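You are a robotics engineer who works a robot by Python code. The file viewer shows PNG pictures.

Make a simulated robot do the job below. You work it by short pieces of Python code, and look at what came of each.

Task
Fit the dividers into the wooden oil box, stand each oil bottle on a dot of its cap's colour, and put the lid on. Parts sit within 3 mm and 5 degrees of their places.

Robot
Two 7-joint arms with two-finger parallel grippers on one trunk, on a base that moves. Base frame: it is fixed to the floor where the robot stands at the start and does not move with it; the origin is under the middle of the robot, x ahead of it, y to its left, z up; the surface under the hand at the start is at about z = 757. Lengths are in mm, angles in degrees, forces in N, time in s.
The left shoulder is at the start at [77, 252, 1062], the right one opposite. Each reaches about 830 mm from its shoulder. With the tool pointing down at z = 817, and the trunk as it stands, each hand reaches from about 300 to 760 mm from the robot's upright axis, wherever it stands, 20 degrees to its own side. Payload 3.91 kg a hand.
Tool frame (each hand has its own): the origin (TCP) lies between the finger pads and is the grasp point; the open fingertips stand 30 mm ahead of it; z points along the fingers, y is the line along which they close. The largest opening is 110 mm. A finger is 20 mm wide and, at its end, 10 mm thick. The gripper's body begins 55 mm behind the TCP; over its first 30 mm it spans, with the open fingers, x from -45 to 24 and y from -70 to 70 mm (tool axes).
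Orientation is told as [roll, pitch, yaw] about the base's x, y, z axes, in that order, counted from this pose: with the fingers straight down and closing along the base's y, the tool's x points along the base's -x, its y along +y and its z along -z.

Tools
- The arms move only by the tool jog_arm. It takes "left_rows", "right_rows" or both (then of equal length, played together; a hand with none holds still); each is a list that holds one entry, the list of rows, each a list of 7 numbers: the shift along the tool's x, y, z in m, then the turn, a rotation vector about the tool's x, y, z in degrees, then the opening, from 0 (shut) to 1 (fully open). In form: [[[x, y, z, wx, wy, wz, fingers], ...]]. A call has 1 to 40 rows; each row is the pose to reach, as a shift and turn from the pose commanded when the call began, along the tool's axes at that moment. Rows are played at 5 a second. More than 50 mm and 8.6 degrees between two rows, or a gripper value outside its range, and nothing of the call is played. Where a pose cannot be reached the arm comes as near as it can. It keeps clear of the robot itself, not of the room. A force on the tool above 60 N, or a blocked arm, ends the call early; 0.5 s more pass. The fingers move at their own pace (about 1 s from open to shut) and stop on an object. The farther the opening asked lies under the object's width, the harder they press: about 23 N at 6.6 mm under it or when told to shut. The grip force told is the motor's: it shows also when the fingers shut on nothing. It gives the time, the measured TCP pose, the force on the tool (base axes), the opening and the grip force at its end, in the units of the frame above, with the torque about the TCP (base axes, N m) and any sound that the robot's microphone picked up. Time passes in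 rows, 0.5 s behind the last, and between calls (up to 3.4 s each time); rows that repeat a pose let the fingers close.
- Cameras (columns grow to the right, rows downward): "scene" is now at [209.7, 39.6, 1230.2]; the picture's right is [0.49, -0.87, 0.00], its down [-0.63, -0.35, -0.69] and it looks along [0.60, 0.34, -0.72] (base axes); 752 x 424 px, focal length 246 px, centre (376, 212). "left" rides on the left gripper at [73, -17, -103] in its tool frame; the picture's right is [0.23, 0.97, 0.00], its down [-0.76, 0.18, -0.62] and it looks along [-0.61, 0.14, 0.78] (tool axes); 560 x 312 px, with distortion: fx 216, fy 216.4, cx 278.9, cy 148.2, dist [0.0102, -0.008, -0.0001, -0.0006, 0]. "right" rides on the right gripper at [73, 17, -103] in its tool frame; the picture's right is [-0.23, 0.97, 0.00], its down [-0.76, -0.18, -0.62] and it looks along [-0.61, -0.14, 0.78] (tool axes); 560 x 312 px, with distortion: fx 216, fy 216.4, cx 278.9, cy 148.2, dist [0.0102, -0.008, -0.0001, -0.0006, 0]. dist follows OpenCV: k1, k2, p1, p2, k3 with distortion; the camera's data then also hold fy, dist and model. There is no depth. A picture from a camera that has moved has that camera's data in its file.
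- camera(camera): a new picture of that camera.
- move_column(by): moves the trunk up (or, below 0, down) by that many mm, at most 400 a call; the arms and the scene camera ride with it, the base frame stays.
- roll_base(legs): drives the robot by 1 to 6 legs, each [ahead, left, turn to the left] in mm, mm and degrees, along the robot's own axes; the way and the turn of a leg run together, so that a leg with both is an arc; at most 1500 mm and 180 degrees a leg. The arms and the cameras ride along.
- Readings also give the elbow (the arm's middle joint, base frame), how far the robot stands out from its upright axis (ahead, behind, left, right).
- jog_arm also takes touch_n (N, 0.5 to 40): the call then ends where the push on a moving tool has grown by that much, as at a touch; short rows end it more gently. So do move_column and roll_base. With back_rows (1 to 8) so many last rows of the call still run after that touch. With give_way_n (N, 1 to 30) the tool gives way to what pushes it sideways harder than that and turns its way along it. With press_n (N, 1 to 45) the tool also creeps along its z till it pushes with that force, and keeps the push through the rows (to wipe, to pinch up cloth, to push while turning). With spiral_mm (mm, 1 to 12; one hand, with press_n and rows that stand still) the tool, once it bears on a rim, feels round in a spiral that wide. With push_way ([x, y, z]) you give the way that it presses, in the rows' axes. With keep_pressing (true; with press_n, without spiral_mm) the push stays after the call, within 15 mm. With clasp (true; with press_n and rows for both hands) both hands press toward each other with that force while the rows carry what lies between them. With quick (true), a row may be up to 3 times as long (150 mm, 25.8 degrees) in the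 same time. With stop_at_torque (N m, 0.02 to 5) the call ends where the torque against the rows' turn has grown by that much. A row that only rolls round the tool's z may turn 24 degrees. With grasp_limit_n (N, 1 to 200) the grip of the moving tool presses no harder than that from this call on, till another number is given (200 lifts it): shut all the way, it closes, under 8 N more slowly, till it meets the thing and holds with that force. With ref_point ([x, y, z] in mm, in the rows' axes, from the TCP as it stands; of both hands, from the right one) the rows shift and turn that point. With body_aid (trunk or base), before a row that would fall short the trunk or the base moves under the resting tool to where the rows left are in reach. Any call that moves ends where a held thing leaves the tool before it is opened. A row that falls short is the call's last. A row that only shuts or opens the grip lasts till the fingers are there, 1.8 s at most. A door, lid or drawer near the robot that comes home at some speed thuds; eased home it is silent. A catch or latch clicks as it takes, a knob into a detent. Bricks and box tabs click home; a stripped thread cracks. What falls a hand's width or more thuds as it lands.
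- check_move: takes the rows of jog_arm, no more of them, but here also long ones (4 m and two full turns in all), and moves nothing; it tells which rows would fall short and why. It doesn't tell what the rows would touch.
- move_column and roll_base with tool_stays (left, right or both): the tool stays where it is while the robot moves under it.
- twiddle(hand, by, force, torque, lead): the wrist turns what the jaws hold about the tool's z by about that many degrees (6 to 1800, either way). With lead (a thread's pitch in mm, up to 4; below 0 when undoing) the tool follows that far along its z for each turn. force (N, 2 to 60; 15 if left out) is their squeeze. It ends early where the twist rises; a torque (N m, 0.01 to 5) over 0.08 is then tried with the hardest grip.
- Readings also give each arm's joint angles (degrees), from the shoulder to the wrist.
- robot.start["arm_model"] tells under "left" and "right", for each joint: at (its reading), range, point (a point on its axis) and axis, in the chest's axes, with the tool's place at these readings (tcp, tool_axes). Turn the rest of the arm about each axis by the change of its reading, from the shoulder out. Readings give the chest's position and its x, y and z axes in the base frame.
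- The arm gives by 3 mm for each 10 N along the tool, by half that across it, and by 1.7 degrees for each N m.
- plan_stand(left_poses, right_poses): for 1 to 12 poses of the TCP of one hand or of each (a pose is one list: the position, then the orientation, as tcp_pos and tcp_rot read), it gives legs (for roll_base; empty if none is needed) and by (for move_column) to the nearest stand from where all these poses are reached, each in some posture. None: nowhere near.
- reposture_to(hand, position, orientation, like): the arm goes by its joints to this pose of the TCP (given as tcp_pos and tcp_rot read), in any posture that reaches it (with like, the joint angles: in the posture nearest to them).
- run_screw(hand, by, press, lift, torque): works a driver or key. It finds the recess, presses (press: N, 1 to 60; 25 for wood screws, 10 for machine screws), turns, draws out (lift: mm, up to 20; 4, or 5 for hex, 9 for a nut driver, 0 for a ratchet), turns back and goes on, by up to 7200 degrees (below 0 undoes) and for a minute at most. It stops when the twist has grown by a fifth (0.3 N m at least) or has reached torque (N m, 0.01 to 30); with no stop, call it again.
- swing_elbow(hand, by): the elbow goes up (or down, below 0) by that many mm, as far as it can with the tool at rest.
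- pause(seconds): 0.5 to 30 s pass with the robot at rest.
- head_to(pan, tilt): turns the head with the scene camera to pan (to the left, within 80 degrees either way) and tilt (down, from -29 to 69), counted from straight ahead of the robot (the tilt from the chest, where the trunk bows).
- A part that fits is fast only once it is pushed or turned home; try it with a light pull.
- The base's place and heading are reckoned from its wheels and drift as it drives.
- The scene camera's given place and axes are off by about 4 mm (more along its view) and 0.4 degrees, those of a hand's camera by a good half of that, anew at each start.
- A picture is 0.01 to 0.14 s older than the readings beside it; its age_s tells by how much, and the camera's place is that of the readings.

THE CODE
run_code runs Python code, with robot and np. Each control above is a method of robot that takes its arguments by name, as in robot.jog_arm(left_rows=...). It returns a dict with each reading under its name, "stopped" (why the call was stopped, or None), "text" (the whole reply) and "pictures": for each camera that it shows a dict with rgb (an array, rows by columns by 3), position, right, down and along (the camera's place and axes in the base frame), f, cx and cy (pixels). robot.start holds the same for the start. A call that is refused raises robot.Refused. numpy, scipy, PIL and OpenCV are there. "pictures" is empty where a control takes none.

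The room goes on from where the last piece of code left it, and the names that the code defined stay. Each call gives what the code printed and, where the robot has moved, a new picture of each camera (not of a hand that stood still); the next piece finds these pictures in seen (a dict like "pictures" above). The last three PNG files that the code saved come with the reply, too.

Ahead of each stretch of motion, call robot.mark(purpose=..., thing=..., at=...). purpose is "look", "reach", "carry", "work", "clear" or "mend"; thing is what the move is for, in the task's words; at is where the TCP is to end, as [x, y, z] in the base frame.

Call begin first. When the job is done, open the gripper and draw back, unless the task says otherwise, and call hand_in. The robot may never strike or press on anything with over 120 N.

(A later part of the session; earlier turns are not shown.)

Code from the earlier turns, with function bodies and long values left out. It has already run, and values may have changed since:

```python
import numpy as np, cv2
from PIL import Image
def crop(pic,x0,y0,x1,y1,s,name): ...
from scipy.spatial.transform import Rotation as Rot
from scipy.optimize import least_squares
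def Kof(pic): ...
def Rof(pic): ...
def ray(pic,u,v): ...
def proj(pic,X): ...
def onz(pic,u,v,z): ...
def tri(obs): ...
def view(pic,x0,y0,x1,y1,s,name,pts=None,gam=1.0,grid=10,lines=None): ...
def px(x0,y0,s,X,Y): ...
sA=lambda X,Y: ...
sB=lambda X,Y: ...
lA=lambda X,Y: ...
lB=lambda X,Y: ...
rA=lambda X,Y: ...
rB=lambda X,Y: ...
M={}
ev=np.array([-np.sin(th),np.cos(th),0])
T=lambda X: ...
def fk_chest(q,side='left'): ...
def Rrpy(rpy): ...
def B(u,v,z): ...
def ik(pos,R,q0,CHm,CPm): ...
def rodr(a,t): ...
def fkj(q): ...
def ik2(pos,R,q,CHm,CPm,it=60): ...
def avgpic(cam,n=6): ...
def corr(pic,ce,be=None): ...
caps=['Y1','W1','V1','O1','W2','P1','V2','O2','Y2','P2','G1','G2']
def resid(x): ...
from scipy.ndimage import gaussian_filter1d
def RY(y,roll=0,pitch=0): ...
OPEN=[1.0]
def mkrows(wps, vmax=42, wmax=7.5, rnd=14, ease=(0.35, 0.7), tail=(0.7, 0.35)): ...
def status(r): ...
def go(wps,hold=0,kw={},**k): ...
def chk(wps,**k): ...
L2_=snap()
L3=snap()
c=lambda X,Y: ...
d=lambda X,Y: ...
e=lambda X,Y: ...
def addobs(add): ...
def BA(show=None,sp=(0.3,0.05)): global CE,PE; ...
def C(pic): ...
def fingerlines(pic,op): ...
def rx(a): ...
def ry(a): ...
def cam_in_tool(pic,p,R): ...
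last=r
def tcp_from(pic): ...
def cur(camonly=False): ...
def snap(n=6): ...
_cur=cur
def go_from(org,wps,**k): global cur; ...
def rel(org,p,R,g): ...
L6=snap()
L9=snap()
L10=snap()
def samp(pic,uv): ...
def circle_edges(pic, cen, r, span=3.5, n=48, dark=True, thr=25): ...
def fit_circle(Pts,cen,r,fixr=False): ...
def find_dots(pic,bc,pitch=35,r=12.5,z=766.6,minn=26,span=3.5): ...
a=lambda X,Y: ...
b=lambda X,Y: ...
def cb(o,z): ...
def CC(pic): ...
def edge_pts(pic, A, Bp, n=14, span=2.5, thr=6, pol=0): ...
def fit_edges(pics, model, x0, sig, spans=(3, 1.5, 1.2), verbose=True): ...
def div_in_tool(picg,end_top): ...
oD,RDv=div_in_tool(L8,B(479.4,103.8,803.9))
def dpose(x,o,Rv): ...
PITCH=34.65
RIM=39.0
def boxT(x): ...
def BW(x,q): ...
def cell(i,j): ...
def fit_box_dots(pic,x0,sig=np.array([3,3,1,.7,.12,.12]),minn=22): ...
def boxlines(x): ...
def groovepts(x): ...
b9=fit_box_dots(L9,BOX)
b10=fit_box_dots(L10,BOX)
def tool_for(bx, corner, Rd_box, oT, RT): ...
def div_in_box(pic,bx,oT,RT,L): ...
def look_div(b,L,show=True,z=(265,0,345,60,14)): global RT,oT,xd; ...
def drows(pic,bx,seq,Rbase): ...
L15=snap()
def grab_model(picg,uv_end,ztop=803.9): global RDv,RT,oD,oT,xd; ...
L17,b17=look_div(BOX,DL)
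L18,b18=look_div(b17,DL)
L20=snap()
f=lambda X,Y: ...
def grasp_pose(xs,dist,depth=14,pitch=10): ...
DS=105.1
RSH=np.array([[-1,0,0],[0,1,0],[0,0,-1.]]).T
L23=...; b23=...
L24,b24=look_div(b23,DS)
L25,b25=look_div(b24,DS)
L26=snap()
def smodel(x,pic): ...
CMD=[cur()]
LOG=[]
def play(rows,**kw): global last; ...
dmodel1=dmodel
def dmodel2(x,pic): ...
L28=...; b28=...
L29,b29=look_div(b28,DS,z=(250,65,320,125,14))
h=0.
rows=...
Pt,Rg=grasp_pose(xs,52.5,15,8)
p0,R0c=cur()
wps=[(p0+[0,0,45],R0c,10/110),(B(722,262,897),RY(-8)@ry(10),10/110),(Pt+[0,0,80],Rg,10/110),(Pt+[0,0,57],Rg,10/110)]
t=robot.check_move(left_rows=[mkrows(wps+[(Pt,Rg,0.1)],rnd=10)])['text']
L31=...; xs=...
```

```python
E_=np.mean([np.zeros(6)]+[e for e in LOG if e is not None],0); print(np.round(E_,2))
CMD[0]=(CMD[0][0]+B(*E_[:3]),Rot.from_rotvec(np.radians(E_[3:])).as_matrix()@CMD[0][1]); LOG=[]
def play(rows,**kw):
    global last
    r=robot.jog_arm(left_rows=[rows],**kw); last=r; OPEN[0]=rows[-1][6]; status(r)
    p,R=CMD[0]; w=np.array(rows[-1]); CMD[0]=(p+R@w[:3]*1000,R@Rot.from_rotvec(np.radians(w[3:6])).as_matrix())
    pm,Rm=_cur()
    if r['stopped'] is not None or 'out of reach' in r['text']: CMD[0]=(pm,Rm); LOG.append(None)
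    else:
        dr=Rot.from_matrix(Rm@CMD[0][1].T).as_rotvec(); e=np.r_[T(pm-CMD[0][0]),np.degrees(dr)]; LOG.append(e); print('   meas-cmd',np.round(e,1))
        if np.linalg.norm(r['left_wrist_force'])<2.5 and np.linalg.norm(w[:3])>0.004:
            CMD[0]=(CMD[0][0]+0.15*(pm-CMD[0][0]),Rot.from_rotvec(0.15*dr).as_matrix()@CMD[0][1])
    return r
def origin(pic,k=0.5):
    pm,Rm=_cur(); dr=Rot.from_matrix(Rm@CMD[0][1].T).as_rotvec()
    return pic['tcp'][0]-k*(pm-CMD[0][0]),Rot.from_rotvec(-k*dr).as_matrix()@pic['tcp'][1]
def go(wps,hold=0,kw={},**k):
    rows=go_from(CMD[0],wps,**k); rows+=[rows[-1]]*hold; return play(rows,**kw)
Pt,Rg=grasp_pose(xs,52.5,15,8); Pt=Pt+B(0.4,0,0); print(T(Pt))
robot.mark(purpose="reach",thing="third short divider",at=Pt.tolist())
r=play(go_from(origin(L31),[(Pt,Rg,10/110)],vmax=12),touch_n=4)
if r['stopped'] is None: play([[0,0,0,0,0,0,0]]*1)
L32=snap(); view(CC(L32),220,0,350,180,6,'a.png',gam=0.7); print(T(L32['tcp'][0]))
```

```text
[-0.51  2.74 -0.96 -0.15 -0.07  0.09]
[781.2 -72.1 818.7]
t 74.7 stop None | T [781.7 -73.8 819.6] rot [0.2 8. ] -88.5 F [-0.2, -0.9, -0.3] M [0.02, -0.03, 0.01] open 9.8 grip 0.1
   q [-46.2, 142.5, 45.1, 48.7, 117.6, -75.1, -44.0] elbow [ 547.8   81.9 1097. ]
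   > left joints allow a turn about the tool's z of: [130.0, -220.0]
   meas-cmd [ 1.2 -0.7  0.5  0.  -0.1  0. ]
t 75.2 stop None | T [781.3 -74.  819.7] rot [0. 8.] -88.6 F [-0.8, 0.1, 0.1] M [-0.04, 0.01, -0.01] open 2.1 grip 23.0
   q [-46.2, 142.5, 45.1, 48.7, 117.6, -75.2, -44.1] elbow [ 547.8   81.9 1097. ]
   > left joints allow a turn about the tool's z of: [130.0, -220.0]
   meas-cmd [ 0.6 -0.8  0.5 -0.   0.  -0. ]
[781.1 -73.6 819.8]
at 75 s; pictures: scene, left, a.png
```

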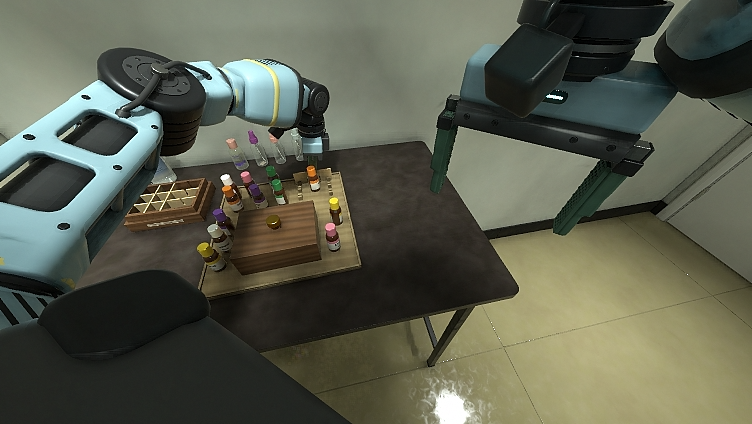

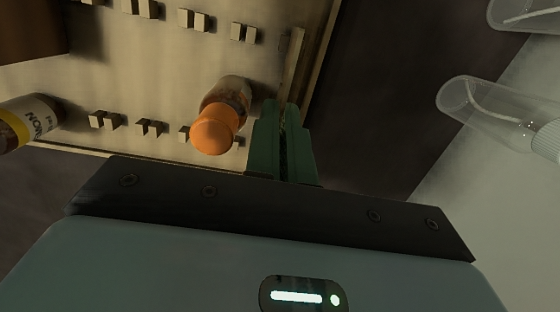

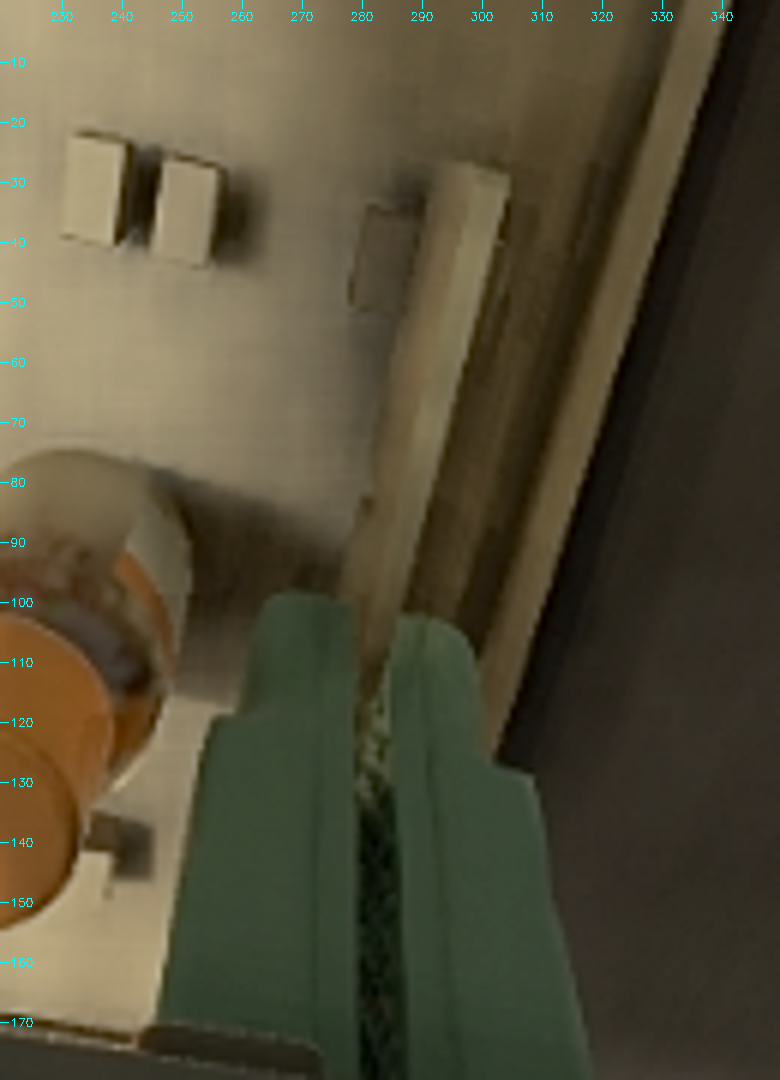

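```python
dmodel=dmodel1
grab_model(L32,px(220,0,6,491,170))
xd=np.array([0,.55,0,.25,0,-.06,3.0]); oT,RT=dpose(xd,oD,RDv)
BOX=np.array([752.4,299.2,0.3,0,0,0])
h=-PITCH
pt_,Rt_=tool_for(BOX,[-52.0,h,RIM+7],RSH@ry(-2),oT,RT)
p0,R0c=CMD[0]
wps=[(np.r_[p0[:2],914],R0c,0),(B(755,252,910),Rt_,0),(pt_+[0,0,20],Rt_,0),(pt_,Rt_,0)]
t=robot.check_move(left_rows=[go_from(CMD[0],wps+[(pt_-[0,0,47],Rt_@ry(2),0)],rnd=9)])['text']; print(t)
if 'every row' in t:
    robot.mark(purpose="carry",thing="third short divider",at=(pt_-[0,0,46]).tolist())
    go(wps,rnd=9,tail=(0.7,0.4,0.2))
    pic=snap(); xd=fit_edges([CC(pic)],dmodel,xd,np.array([2,1,.5,1,.2,.5,.05]))
    L33,b33=look_div(BOX,DS)
    view(CC(L33),240,0,440,180,6,'b.png',gam=0.7,lines=[s_[:2] for s_ in dmodel(xd,L33)],pts=groovepts(b33))
```

```text
[53.80823783  0.         23.62353452]
every row is in reach
t 79.2 stop None | T [756.8 263.8 868.9] rot [0.3 6.1] 0.1 F [0.0, 0.6, 0.3] M [0.02, 0.0, 0.0] open 2.1 grip 23.1
   q [-5.8, 98.0, 25.9, 63.6, 102.8, -87.7, 18.3] elbow [ 479.6  336.5 1094.4]
   > left joints allow a turn about the tool's z of: [190.0, -150.0]
   meas-cmd [ 1.9 -0.1  0.4  0.   0.  -0.2]
n 58 med 0.08 x [ 0.    0.6  -0.03  0.35  0.34 -0.06  3.01] sd [0.07 0.08 0.5  0.12 0.31 0.13 0.04]
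few dots 1
n 58 med 0.07 x [ 0.    0.6  -0.03  0.34  0.36 -0.07  3.02] sd [0.06 0.05 0.1  0.11 0.1  0.11 0.04]
near bottom [-50.04 -34.61  45.83] far bottom [ 55.02 -34.82  48.86] near top [-51.12 -34.53  83.42]
at 79 s; pictures: scene, left, a.png, b.png
```

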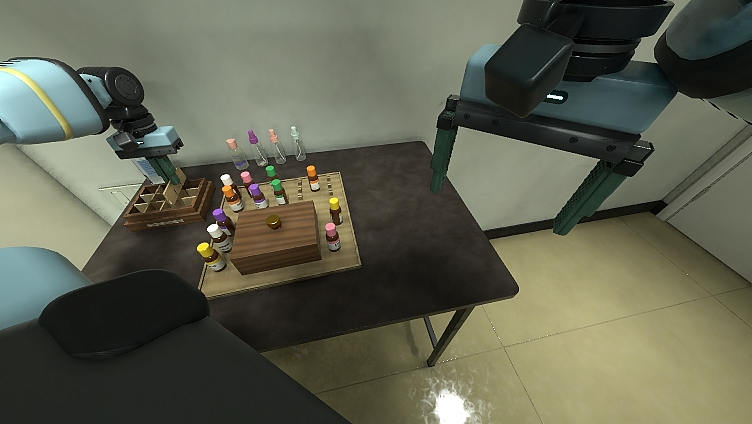

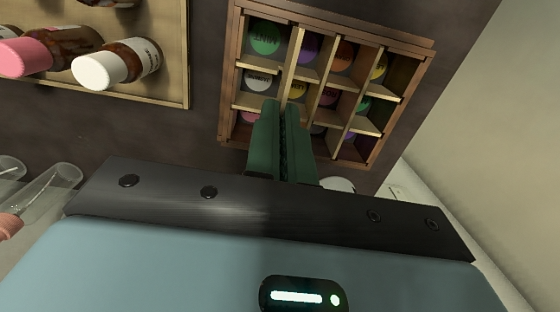

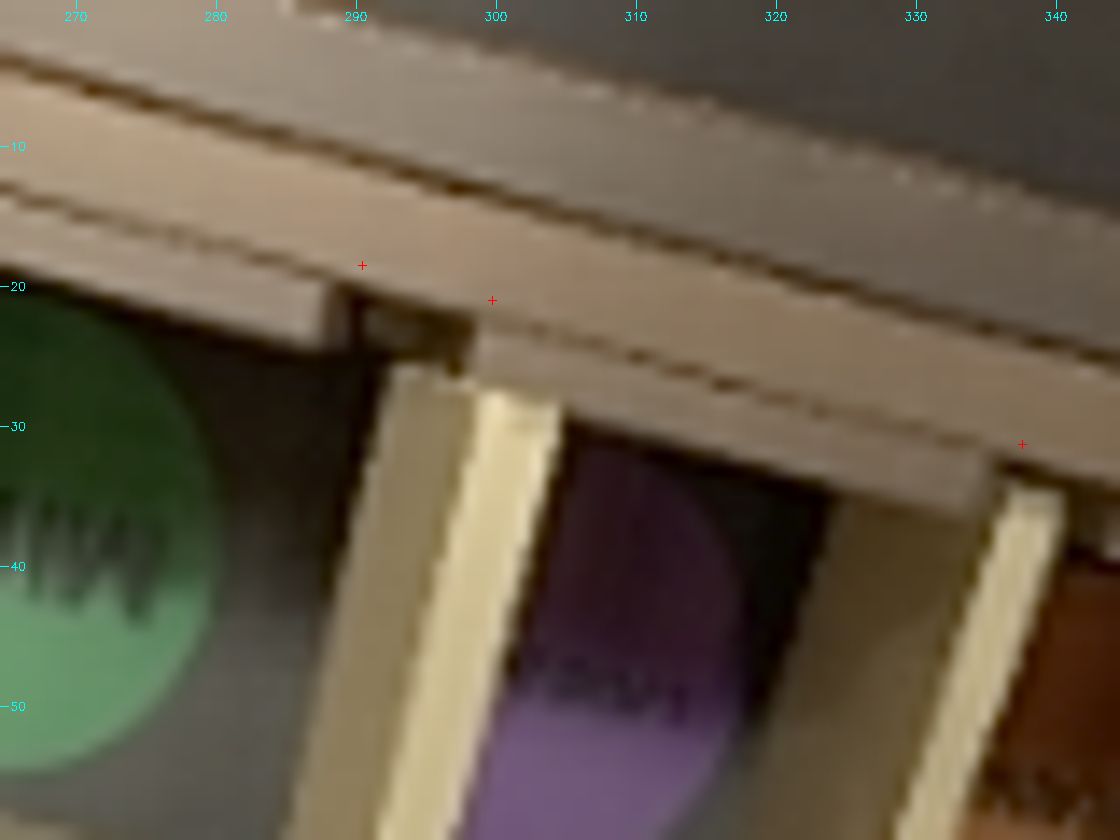

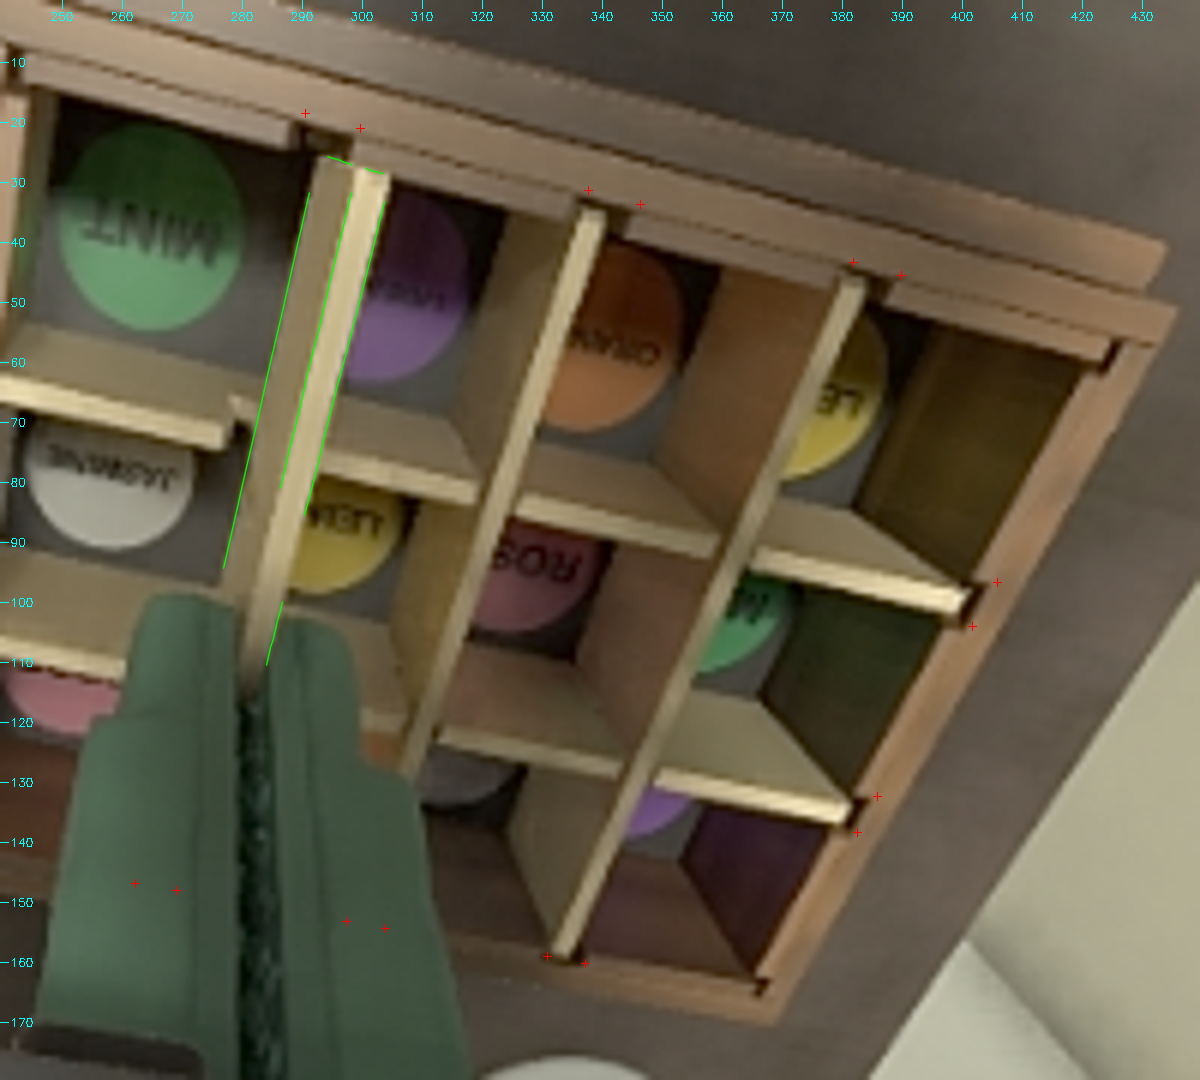

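```python
DIM=np.array([50.6,68,59,76.5,65,82.5,39,21.5])
def box_segs(x,D=None,divs=(),pic=None):
    a1,b1,a2,b2,a3,b3,zr,zs=DIM if D is None else D; S=[]
    for s_ in (-1,1):
        for j in range(4):
            c0=(1.5-j)*PITCH; S.append(([s_*a1,c0-11,zr],[s_*a1,c0+11,zr],6))
        for i in range(3):
            c0=(i-1)*PITCH; S.append(([c0-11,s_*b1,zr],[c0+11,s_*b1,zr],6))
        S+=[([s_*a2,-72,zr],[s_*a2,72,zr],20),([-55,s_*b2,zr],[55,s_*b2,zr],16)]
        S+=[([s_*a3,-78,zs],[s_*a3,78,zs],20),([-60,s_*b3,zs],[60,s_*b3,zs],16)]
    for d_ in divs:
        for e in (-1.5,1.5):
            if d_[0]=='L':
                for j in range(4): c0=(1.5-j)*PITCH; S.append(([d_[1]+e,c0-11,37.6],[d_[1]+e,c0+11,37.6],3))
            else: S.append(([-46,d_[1]+e,37.6],[46,d_[1]+e,37.6],9))
    o,R=boxT(x); return [(o+R@np.array(a_,float),o+R@np.array(b_,float),n) for a_,b_,n in S]
def handmask(pic):
    im=pic['rgb'].astype(int); H,W=im.shape[:2]; m=np.zeros((H,W),np.uint8)
    cv2.fillPoly(m,[np.array([(0,312),(55,205),(108,150),(445,200),(480,260),(560,312)])],1)
    p,R=pic['tcp']; op=pic.get('open',3)
    for sg in (1,-1):
        q=[p+R@np.array([x_,0.5+sg*(op/2+y_),z_]) for x_ in(-11,11) for y_,z_ in((-1,31),(11,31),(16.5,1),(18,-55),(-1,-55))]
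        cv2.fillConvexPoly(m,cv2.convexHull(proj(pic,q).astype(np.int32)),1)
    return cv2.dilate(m,np.ones((5,5),np.uint8))>0
_edge_pts=edge_pts
def edge_pts(pic,A,Bp,n=14,span=2.5,thr=6,pol=0):
    E=_edge_pts(pic,A,Bp,n,span,pic.get('thr',thr),pol)
    if 'mask' in pic: E=[e for e in E if not pic['mask'][int(e[1][1]+.5),int(e[1][0]+.5)]]
    return E
def CM(pic,extra=None):
    c_=CC(pic); c_['mask']=handmask(c_); c_['thr']=4
    if extra is not None:
        m=c_['mask'].astype(np.uint8)
        for q in extra: cv2.fillConvexPoly(m,cv2.convexHull(np.clip(proj(c_,q),-2000,2000).astype(np.int32)),1)
        c_['mask']=m>0
    return c_
cal=[]
for pic,b_ in ((L9,b9),(L10,b10),(L17,b17),(L18,b18),(L23,b23),(L24,b24),(L25,b25)):
    c_=CM(pic); c_['b']=b_; cal.append(c_)
DIM=fit_edges(cal,lambda D,pic:box_segs(pic['b'],D),DIM,np.ones(8),spans=(1.5,1.2))
LD=[('L',-PITCH/2),('L',PITCH/2)]
def fit_box(pic,x0,divs,extra=None,spans=(4,2.5,1.5,1.2),sig=np.array([3,3,.5,.7,.1,.1])):
    return fit_edges([CM(pic,extra)],lambda x,p:box_segs(x,None,divs),x0,sig,spans=spans)
for pic,b_ in ((L10,b10),(L23,b23),(L28,b28)): print(np.round(b_,2)); fit_box(pic,b_,[])
b33=fit_box(L33,BOX+[1.5,-.8,0,0,0,0],LD+[('S',0),('S',PITCH)])
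div_in_box(L33,b33,oT,RT,DS)
view(CC(L33),200,0,450,180,5,'b.png',gam=0.7,lines=[s_[:2] for s_ in box_segs(b33)],pts=groovepts(b33))
```

```text
n 784 med 0.18 x [50.51 67.82 58.22 75.4  64.72 82.05 39.51 22.23] sd [0.02 0.03 0.04 0.04 0.07 0.06 0.06 0.15]
[753.37 297.69   0.17  -0.39   0.     0.01]
n 131 med 0.13 x [753.41 297.61   0.14  -0.44   0.01   0.02] sd [0.06 0.07 0.04 0.13 0.08 0.1 ]
[752.33 300.35   0.22   0.21  -0.01  -0.01]
n 131 med 0.13 x [752.15 300.56   0.16   0.5    0.01   0.18] sd [0.09 0.05 0.05 0.1  0.1  0.13]
[752.7  298.77   0.39   0.08  -0.    -0.  ]
n 133 med 0.13 x [752.02 298.89   0.26   0.52  -0.04   0.39] sd [0.15 0.05 0.05 0.11 0.11 0.18]
n 235 med 0.15 x [753.29 298.17   0.55  -0.09  -0.11   0.24] sd [0.07 0.05 0.04 0.09 0.09 0.09]
near bottom [-51.26 -33.44  45.64] far bottom [ 53.78 -34.11  49.11] near top [-52.51 -33.43  83.22]
at 79 s; pictures: b.png
```

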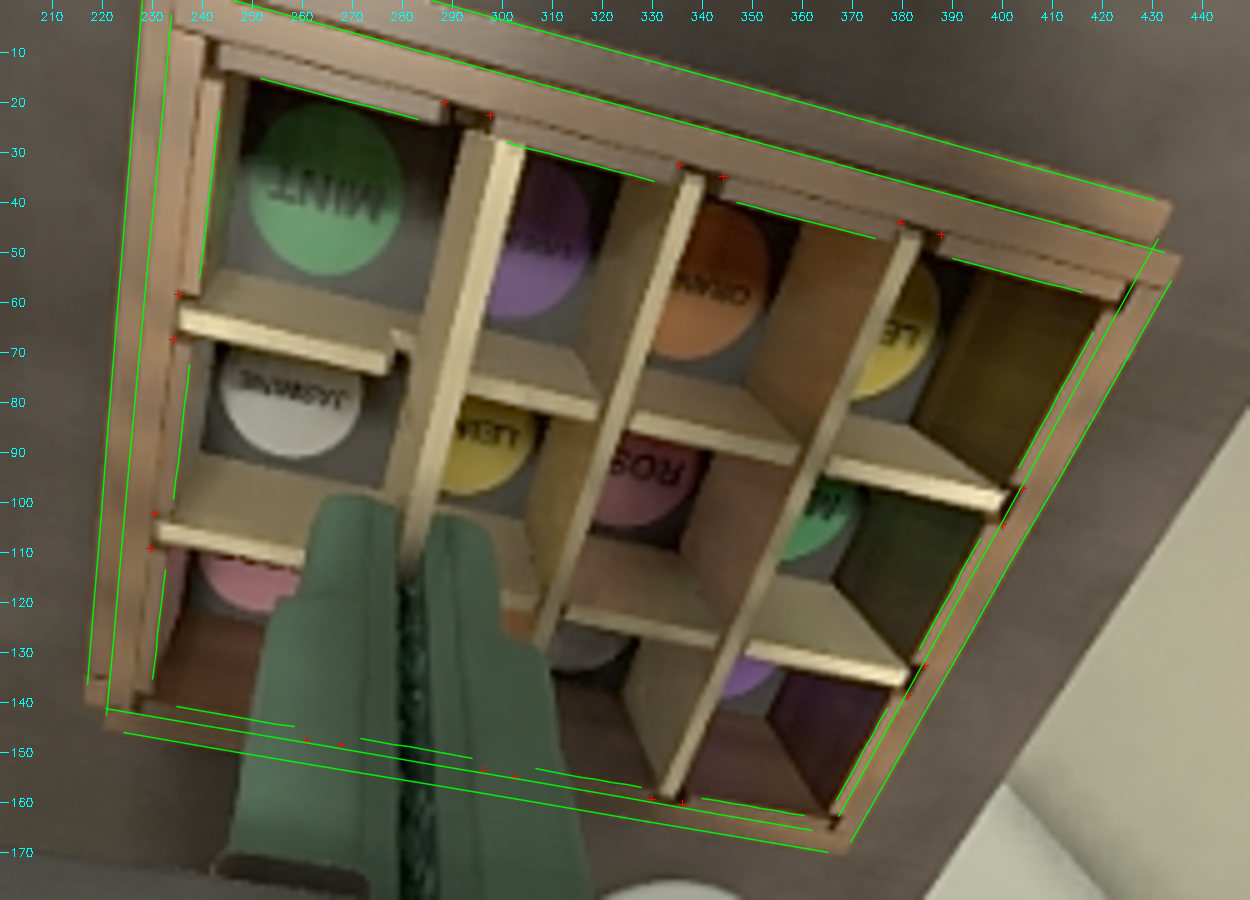

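```python
def drows(pic,bx,seq,Rbase,k=0.3):
    org=origin(pic,k); return [rel(org,*tool_for(bx,c_,Rbase@ry(t_),oT,RT),0) for c_,t_ in seq]
DIVS=LD+[('S',0),('S',PITCH)]
def look_div(b,L,z=(265,0,345,60,14)):
    pic=snap(); b_=fit_box(pic,b,DIVS); div_in_box(pic,b_,oT,RT,L)
    view(CC(pic),*z,'a.png',gam=0.7,pts=groovepts(b_)); return pic,b_
h=-PITCH
play(drows(L33,b33,[([-51.8,h,43],-2.2),([-51.8,h,39.5],-2.2),([-51.8,h,36.7],-2.2)],RSH),touch_n=3)
L34,b34=look_div(b33,DS)
```

```text
t 80.3 stop None | T [756.3 263.3 859. ] rot [0.3 5.9] 0.6 F [1.4, -0.5, -0.6] M [-0.01, 0.02, -0.02] open 2.1 grip 22.7
   q [-6.8, 97.9, 25.6, 63.9, 103.4, -86.3, 18.9] elbow [ 477.5  330.7 1089.1]
   > left joints allow a turn about the tool's z of: [190.0, -150.0]
   meas-cmd [ 1.3  0.5 -0.4 -0.   0.2  0. ]
n 232 med 0.15 x [753.46 298.86   0.51  -0.15  -0.15   0.16] sd [0.06 0.05 0.03 0.08 0.07 0.09]
near bottom [-52.19 -34.73  36.98] far bottom [ 52.85 -34.57  40.43] near top [-53.43 -34.81  74.56]
at 80 s; pictures: scene, left, a.png
```

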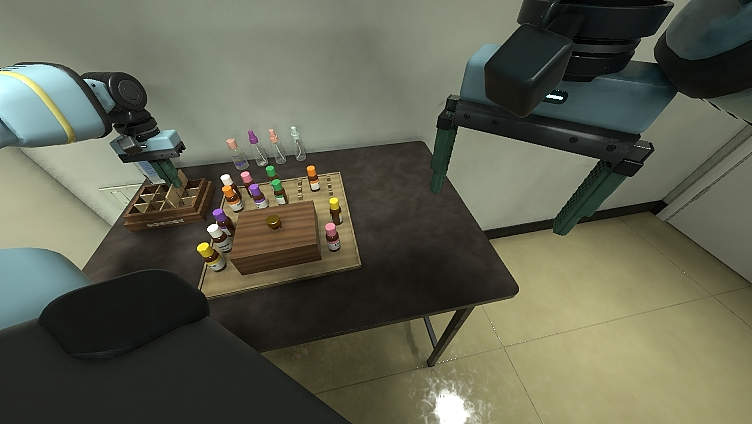

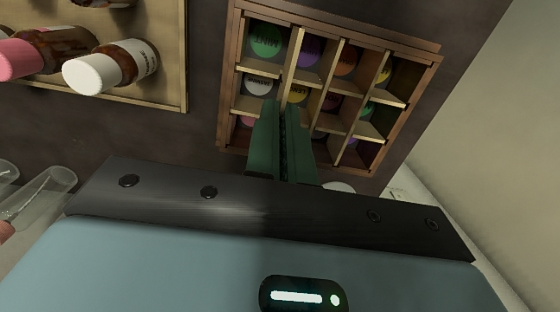

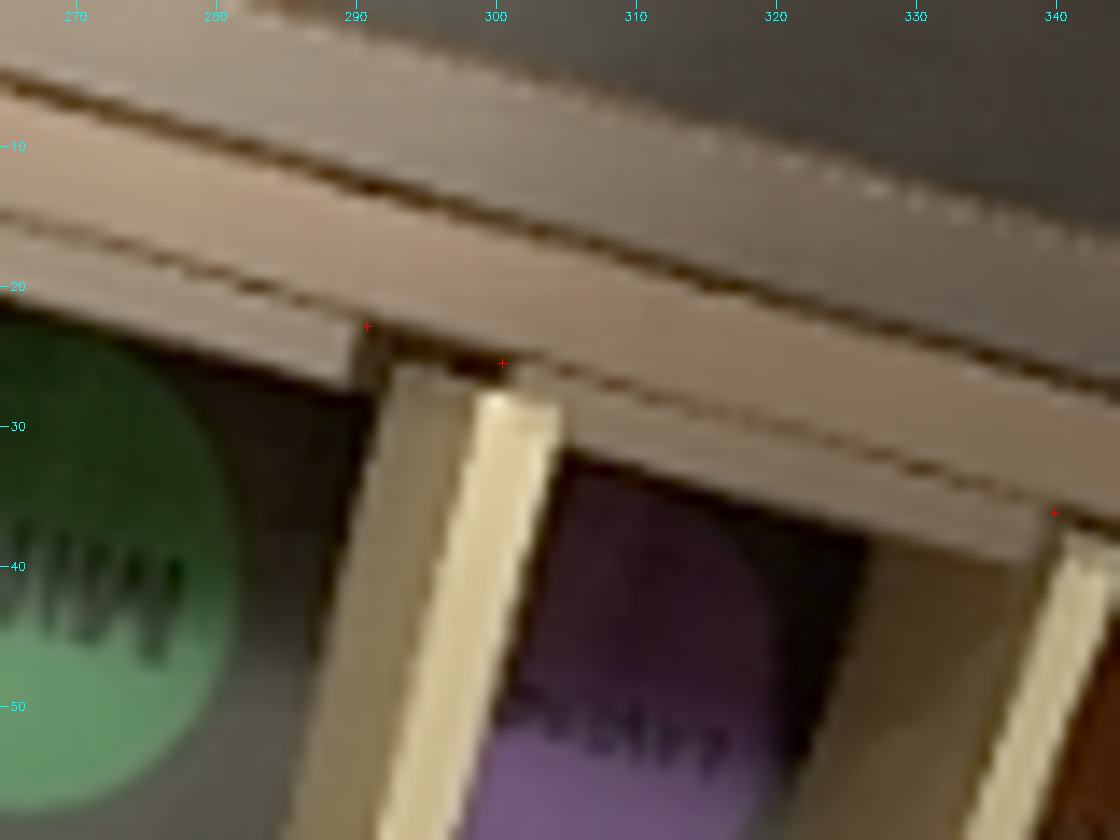

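```python
play(drows(L34,b34,[([-52.9,h,36.6],-2.0),([-53.1,h,36.1],-1.2),([-53.1,h,35],-0.3),([-53,h,32],0),([-52.8,h,28],0)]+[([-52.6,h,z_],0) for z_ in (23.5,19,14,9,4.5,1,-1.5)],RSH),touch_n=6)
L35,b35=look_div(b34,DS,z=(200,0,460,180,5))
```

```text
t 83.1 stop None | T [757.3 262.4 819.7] rot [0.3 7.5] 0.5 F [0.3, 1.9, 1.7] M [-0.03, 0.1, -0.02] open 2.1 grip 22.9
   q [-17.8, 101.4, 24.8, 60.5, 111.7, -79.2, 15.8] elbow [ 494.   315.1 1093.6]
   > left joints allow a turn about the tool's z of: [180.0, -160.0]
   meas-cmd [ 0.2 -0.4  0.6  0.1 -0.1  0. ]
n 193 med 0.2 x [753.25 298.55   0.45  -0.14  -0.57   0.03] sd [0.07 0.06 0.04 0.08 0.07 0.1 ]
near bottom [-52.75 -34.87  -1.12] far bottom [ 52.35 -34.71  -0.82] near top [-52.86 -35.16  36.48]
at 83 s; pictures: scene, left, a.png
```

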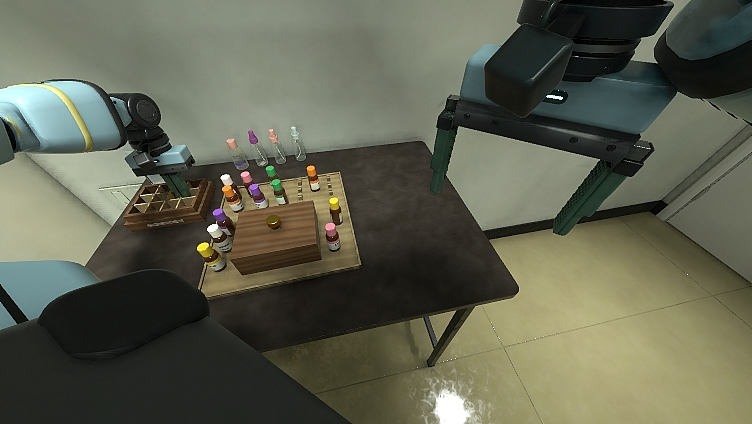

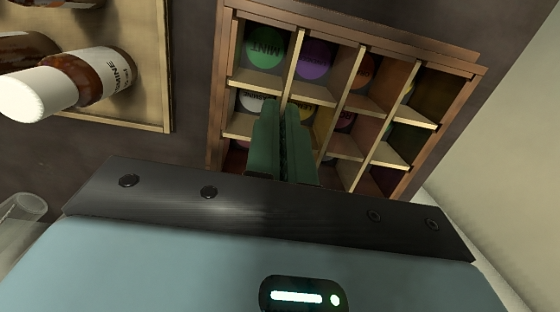

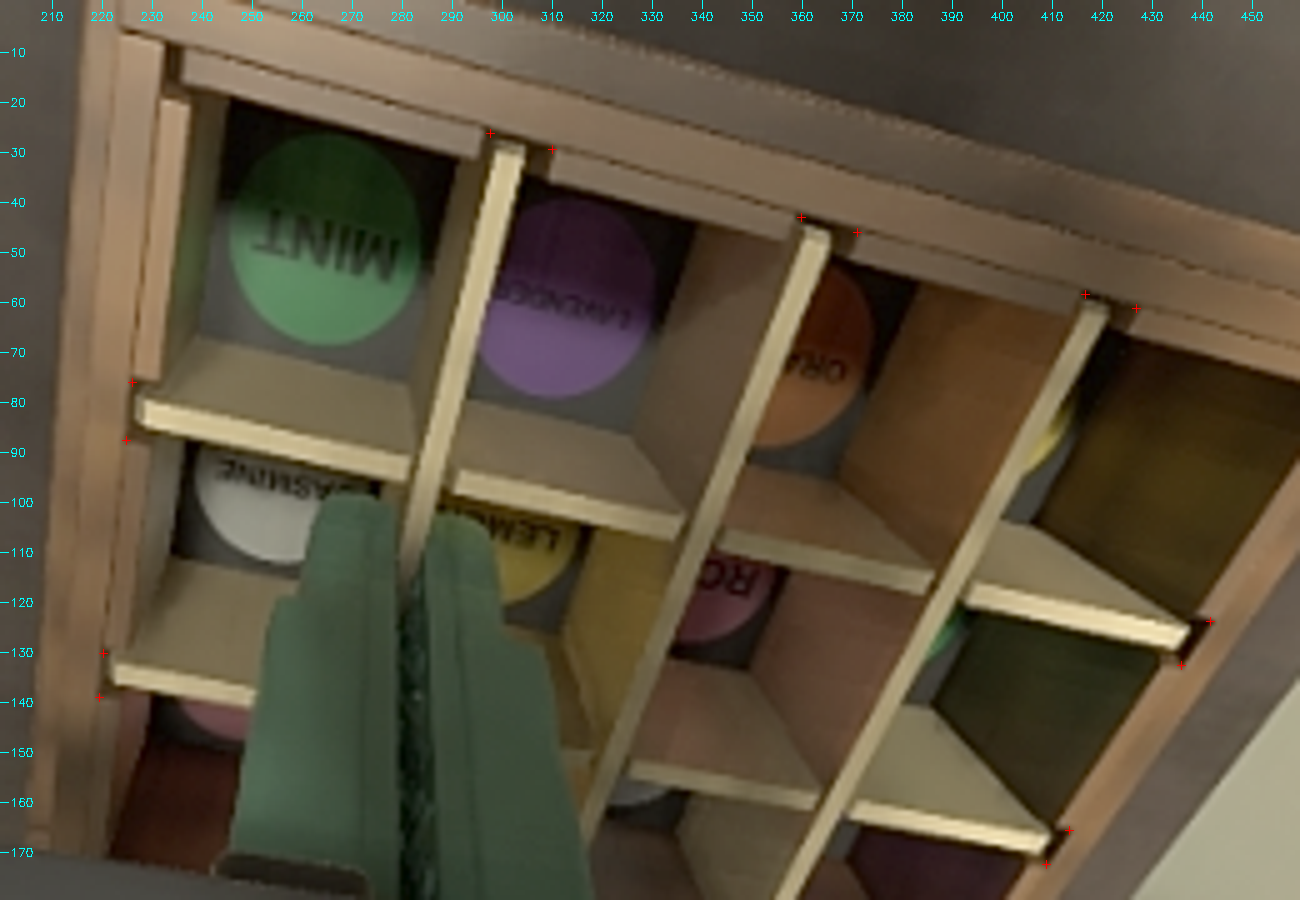

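```python
def cyl_contour(pic,top,axis,r,z0,z1,parts='tsb',n=40,ns=6):
    # material points (height below top, angle) on the outline of a cylinder piece z0..z1 below 'top'; axis points down
    e1=np.cross(axis,ev); e1/=np.linalg.norm(e1); e2=np.cross(axis,e1); w=pic['position']-top; a_,b_=w@e1,w@e2; d_=np.hypot(a_,b_); out=[]
    ph=np.arctan2(b_,a_); al=np.arccos(min(1,r/max(d_,1e-6)))
    for t in np.linspace(-np.pi,np.pi,n,endpoint=False):
        front=abs(t)<al
        if 't' in parts and not front: out.append((z0,ph+t,0))
        if 'b' in parts and abs(t)<al-0.1: out.append((z1,ph+t,0))
    if 's' in parts and d_>r+3:
        for sg in (-1,1): out+=[(z,ph+sg*al,1) for z in np.linspace(z0+1.5,z1-1.5,ns)]
    return np.array(out)
def cyl_pts(top,axis,r,mp):
    e1=np.cross(axis,ev); e1/=np.linalg.norm(e1); e2=np.cross(axis,e1)
    return top+np.outer(mp[:,0],axis)+r*(np.outer(np.cos(mp[:,1]),e1)+np.outer(np.sin(mp[:,1]),e2))
def find_edge(pic,q,nn,span,thr=5):
    H,W=pic['rgb'].shape[:2]
    if q.min()<3 or q[0]>W-4 or q[1]>H-4: return None
    ss=np.arange(-span-1,span+1.01,0.1); d_=np.array([nn[1],-nn[0]])
    c_=np.mean([samp(pic,q+np.outer(ss,nn)+k*d_) for k in (-.7,0,.7)],0)
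    g=np.linalg.norm(np.gradient(gaussian_filter1d(c_,4,axis=0),axis=0),axis=1)*10/1.7
    k=10+np.argmax(g[10:-10])
    if g[k]<thr or k in(10,len(ss)-11): return None
    w=np.clip(g[k-9:k+10]-0.4*g[k],0,None); e=q+nn*(w@ss[k-9:k+10])/w.sum()
    if 'mask' in pic and pic['mask'][min(H-1,max(0,int(e[1]+.5))),min(W-1,max(0,int(e[0]+.5)))]: return None
    return e
def fit_cyls(pics,model,x0,sig,spans=(4,2.5,1.5),verbose=True,xprior=None):
    # model(x,pic)-> list of (top,axis,r,z0,z1,parts)
    x=np.array(x0,float); xp=x.copy() if xprior is None else np.array(xprior,float)
    for sp in spans:
        obs=[]
        for pic in pics:
            for i,(top,axis,r,z0,z1,parts) in enumerate(model(x,pic)):
                mp=cyl_contour(pic,top,axis,r,z0,z1,parts)
                if len(mp)==0: continue
                uv=proj(pic,cyl_pts(top,axis,r,mp)); m2=mp+np.c_[mp[:,2]*.2,(1-mp[:,2])*.02,0*mp[:,2]]
                tg=proj(pic,cyl_pts(top,axis,r,m2))-uv; tg/=np.linalg.norm(tg,axis=1)[:,None]; nn=np.c_[-tg[:,1],tg[:,0]]
                E=[find_edge(pic,q,n_,sp) for q,n_ in zip(uv,nn)]; ok=np.array([e is not None for e in E])
                if ok.any(): obs.append((pic,i,np.c_[(mp[ok,0]-z0)/(z1-z0),mp[ok,1:]],np.array([e for e in E if e is not None]),nn[ok]))
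        def f(x_):
            out=[]
            for pic,i,mp,E,nn in obs:
                top,axis,r,z0,z1,_=model(x_,pic)[i]; m=mp.copy(); m[:,0]=z0+m[:,0]*(z1-z0)
                out.append(((proj(pic,cyl_pts(top,axis,r,m))-E)*nn).sum(1)/0.3)
            return np.concatenate(out+[(x_-xp)/sig])
        s=least_squares(f,x,loss='cauchy'); x=s.x
    fit_cyls.q=(len(s.fun)-len(x),np.median(abs(s.fun))*.3)
    if verbose: print('n',len(s.fun)-len(x),'med',np.round(np.median(abs(s.fun))*.3,2),'x',np.round(x,2),'sd',np.round(np.sqrt(np.diag(np.linalg.inv(s.jac.T@s.jac))),2))
    return x
def cyl_draw(pic,ms):
    return np.vstack([cyl_pts(t,a_,r,cyl_contour(pic,t,a_,r,z0,z1,p_)) for t,a_,r,z0,z1,p_ in ms])
def viewp(pic,x0,y0,x1,y1,s,name,pts,gam=0.7,lines=None):
    view(pic,x0,y0,x1,y1,s,name,gam=gam,lines=lines); im=np.array(Image.open(name))
    for u,v in proj(pic,pts): cv2.circle(im,(int((u-x0+.5)*s),int((v-y0+.5)*s)),1,(0,255,255),-1)
    Image.fromarray(im).save(name)
DN=np.array([0,0,-1.])
def bm(x,pic): 
    t=B(x[0],x[1],839.7); return [(t,DN,x[2],0.4,x[3],'tsb'),(t,DN,x[4],36,x[5],'sb')]
for nm,pic,g,win in (('a',L20,(607,-118),(180,90,260,175)),('b',L20,(530,-103),(70,65,175,140)),('c',L31,(747,-69),(200,50,275,125))):
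    c_=CM(pic); x=fit_cyls([c_],bm,[*g,10.1,21,14.2,72],np.array([3,3,1,3,1,2])); viewp(c_,*win,11,nm+'.png',cyl_draw(c_,bm(x,c_)))
```

```text
n 64 med 0.14 x [ 607.79 -118.92   10.36   21.31   13.68   73.02] sd [0.09 0.19 0.09 0.59 0.14 0.74]
n 66 med 0.15 x [ 531.34 -104.47   10.34   21.75   13.77   77.96] sd [0.11 0.08 0.08 0.34 0.15 0.81]
n 72 med 0.18 x [747.28 -69.65  10.32  21.3   13.8   72.25] sd [0.07 0.15 0.08 0.85 0.15 1.11]
at 83 s; pictures: a.png, b.png, c.png
```

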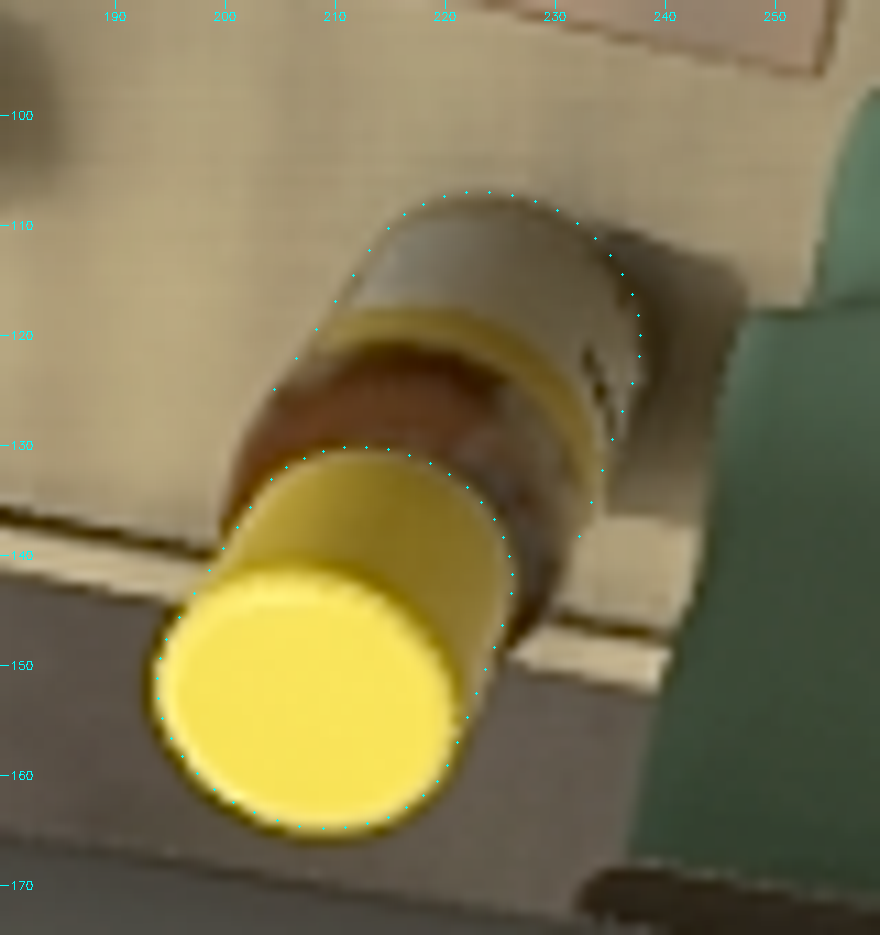

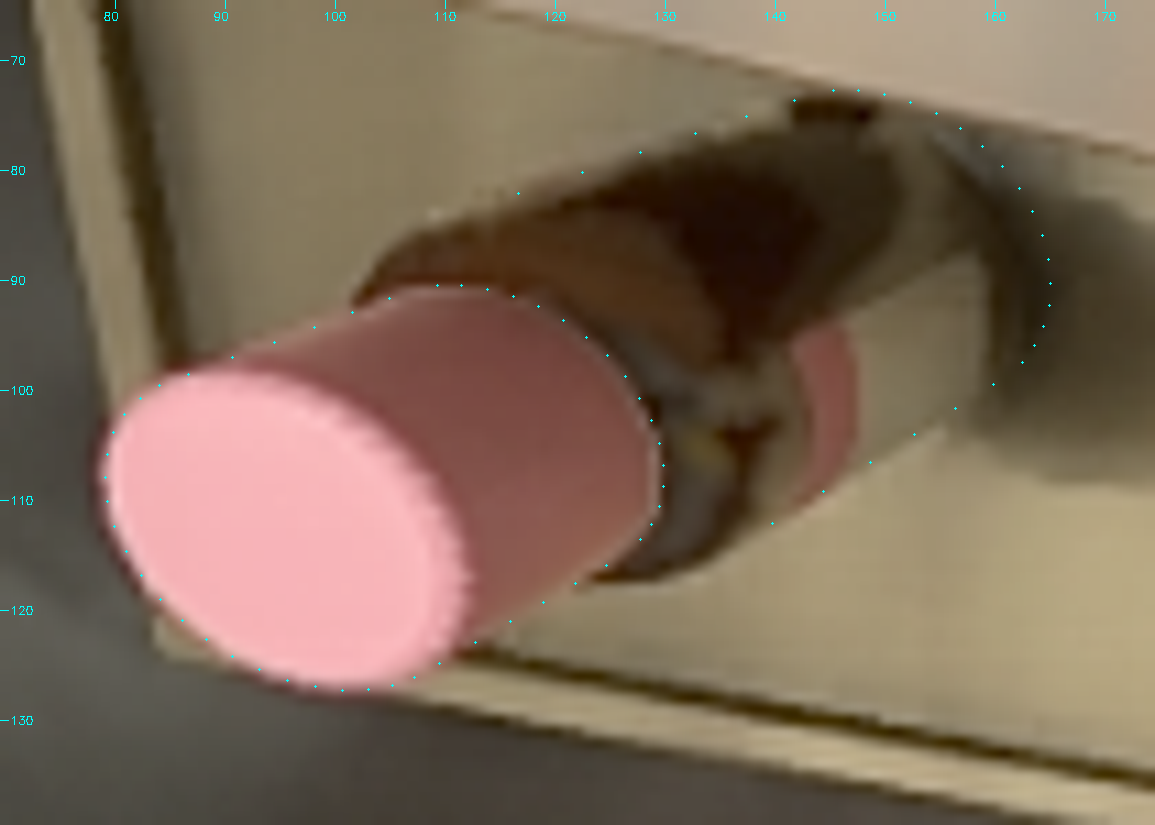

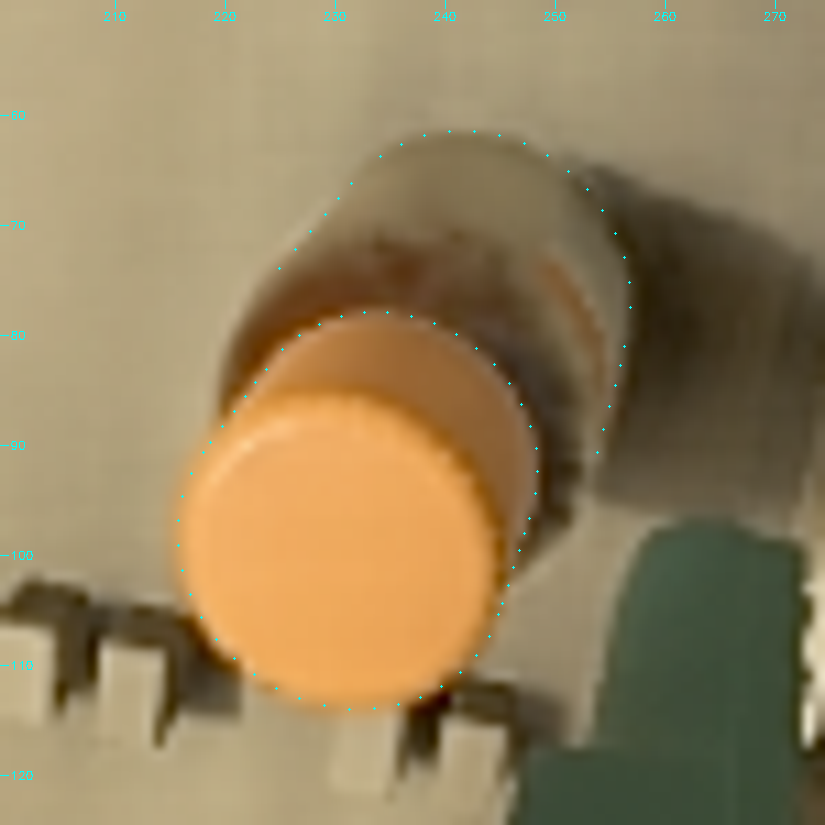

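```python
ZT=839.7; BH=73.3
def capm(x,pic): return [(B(x[0],x[1],ZT),DN,10.35,0.4,21.5,'tsb')]
BP={}
pics={'L2':L2_,'L3':L3,'L6':L6,'L9':L9,'L15':L15,'L20':L20,'L26':L26,'L28':L28,'L31':L31,'L33':L33}
cms={}
for n_,p_ in pics.items():
    p_.setdefault('open',{'L2':66,'L3':50}.get(n_,10)); cms[n_]=CM(p_)
for k in caps:
    out=[]
    for n_,c_ in cms.items():
        uv=proj(c_,M[k])[0]
        if (M[k]-c_['position'])@c_['along']<30 or not(12<uv[0]<548 and 12<uv[1]<300) or c_['mask'][int(uv[1]),int(uv[0])]: continue
        x=fit_cyls([c_],capm,T(M[k])[:2],np.array([3,3]),spans=(5,3,1.5),verbose=False)
        if fit_cyls.q[0]>=28 and fit_cyls.q[1]<0.35: out.append((n_,x))
    BP[k]=np.mean([x for _,x in out]+[T(M[k])[:2]],0)
    print(k,np.round(BP[k],1),T(M[k])[:2],[(n_,np.round(x,1).tolist()) for n_,x in out])
```

```text
Y1 [530.7 142.5] [530.2 142.6] [('L9', [531.1, 142.5])]
W1 [578.1 135.3] [577.2 135.1] [('L15', [579.0, 135.5])]
V1 [624.4 134.8] [624.2 135. ] [('L2', [623.4, 134.9]), ('L3', [625.6, 134.7]), ('L6', [623.3, 133.9]), ('L15', [625.5, 135.5])]
O1 [704.8 132. ] [704.4 132. ] [('L2', [704.2, 131.9]), ('L15', [705.8, 132.2])]
W2 [752.9 144.6] [751.6 144.2] [('L2', [751.6, 144.2]), ('L15', [753.2, 144.6]), ('L28', [754.9, 145.5])]
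P1 [754.4  96.7] [754.2  96.6] [('L2', [753.7, 96.6]), ('L15', [755.2, 97.0])]
V2 [696.8  68.2] [696.3  68.7] [('L2', [696.1, 68.5]), ('L3', [698.8, 67.9]), ('L6', [696.0, 67.8])]
O2 [745.5 -70.1] [744.4 -69.9] [('L2', [743.9, -69.8]), ('L20', [746.4, -71.2]), ('L31', [747.2, -69.7])]
Y2 [ 607.4 -118.1] [ 605.6 -117.7] [('L20', [607.8, -119.0]), ('L31', [608.8, -117.5])]
P2 [ 529.9 -103.4] [ 529.3 -103.2] [('L2', [528.9, -102.7]), ('L20', [531.4, -104.4])]
G1 [704.3  16.9] [704.1  17.5] [('L2', [703.3, 17.4]), ('L3', [706.1, 16.2]), ('L6', [703.5, 16.5])]
G2 [767.2  35.8] [766.7  36.2] [('L2', [766.2, 36.3]), ('L3', [769.6, 35.2]), ('L6', [766.3, 35.4])]
at 83 s; pictures: none, as the robot has not moved
```

```python
DIVS=LD+[('S',0),('S',PITCH),('S',-PITCH)]
BOX=np.array([753.2,298.5,0.5,0,0,0]); RB=RY(0); ZG=ZT-17+30
COL={'Y':'yellow','W':'white','V':'purple','O':'orange','P':'pink','G':'green'}
def to_bottle(k,g0,stop_above=True):
    # rise out of the box, cross over, come down over bottle k
    p0,R0c=CMD[0]; Pg=B(*BP[k],ZG)+B(0,-0.5,0); zc=893
    wps=[(np.r_[p0[:2],max(p0[2]+32,878)],R0c,g0),(np.r_[p0[:2]+0.08*(Pg-p0)[:2],zc],RB,g0+(34/110-g0)*.2),(np.r_[Pg[:2],zc+4],RB,34/110),(Pg+[0,0,24 if stop_above else 0],RB,34/110)]
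    robot.mark(purpose="reach",thing=COL[k[0]]+" oil bottle",at=Pg.tolist())
    return go_from(CMD[0],wps,rnd=8,tail=(0.7,0.4,0.2)),Pg
robot.mark(purpose="clear",thing="third short divider",at=(cur()[0]+[0,0,45]).tolist())
play([[0,0,0,0,0,0,10/110]]*2)
rows,Pg=to_bottle('V1',10/110)
play(rows)
Lp=snap(); c_=CM(Lp); x=fit_cyls([c_],capm,BP['V1'],np.array([3,3]),spans=(5,3,1.5)); print(T(Lp['tcp'][0]))
viewp(c_,210,30,360,190,6,'a.png',cyl_draw(c_,capm(x,c_)))
```

```text
t 83.9 stop None | T [757.5 262.3 818.5] rot [0.3 7.5] 0.5 F [0.6, 0.5, -0.1] M [-0.02, -0.02, 0.02] open 10.1 grip 0.1
   q [-17.9, 101.4, 24.8, 60.5, 111.8, -79.1, 15.8] elbow [ 492.7  316.1 1092. ]
   > left joints allow a turn about the tool's z of: [180.0, -160.0]
   meas-cmd [ 0.1 -0.5 -0.1  0.2 -0.1  0. ]
t 86.3 stop None | T [625.1 133.5 877.9] rot [ 0.2 -0.2] 0.3 F [-0.8, 0.4, -0.3] M [-0.02, 0.0, 0.03] open 33.4 grip 0.2
   q [9.2, 77.5, 33.5, 112.7, 82.7, -103.5, 57.4] elbow [ 435.8  368.4 1000.3]
   > left joints allow a turn about the tool's z of: [230.0, -110.0]
   meas-cmd [ 0.2 -0.7  1.   0.2 -0.1  0.2]
n 48 med 0.18 x [625.7  136.63] sd [0.08 0.07]
[624.1 133.7 877.5]
at 86 s; pictures: scene, left, a.png
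```

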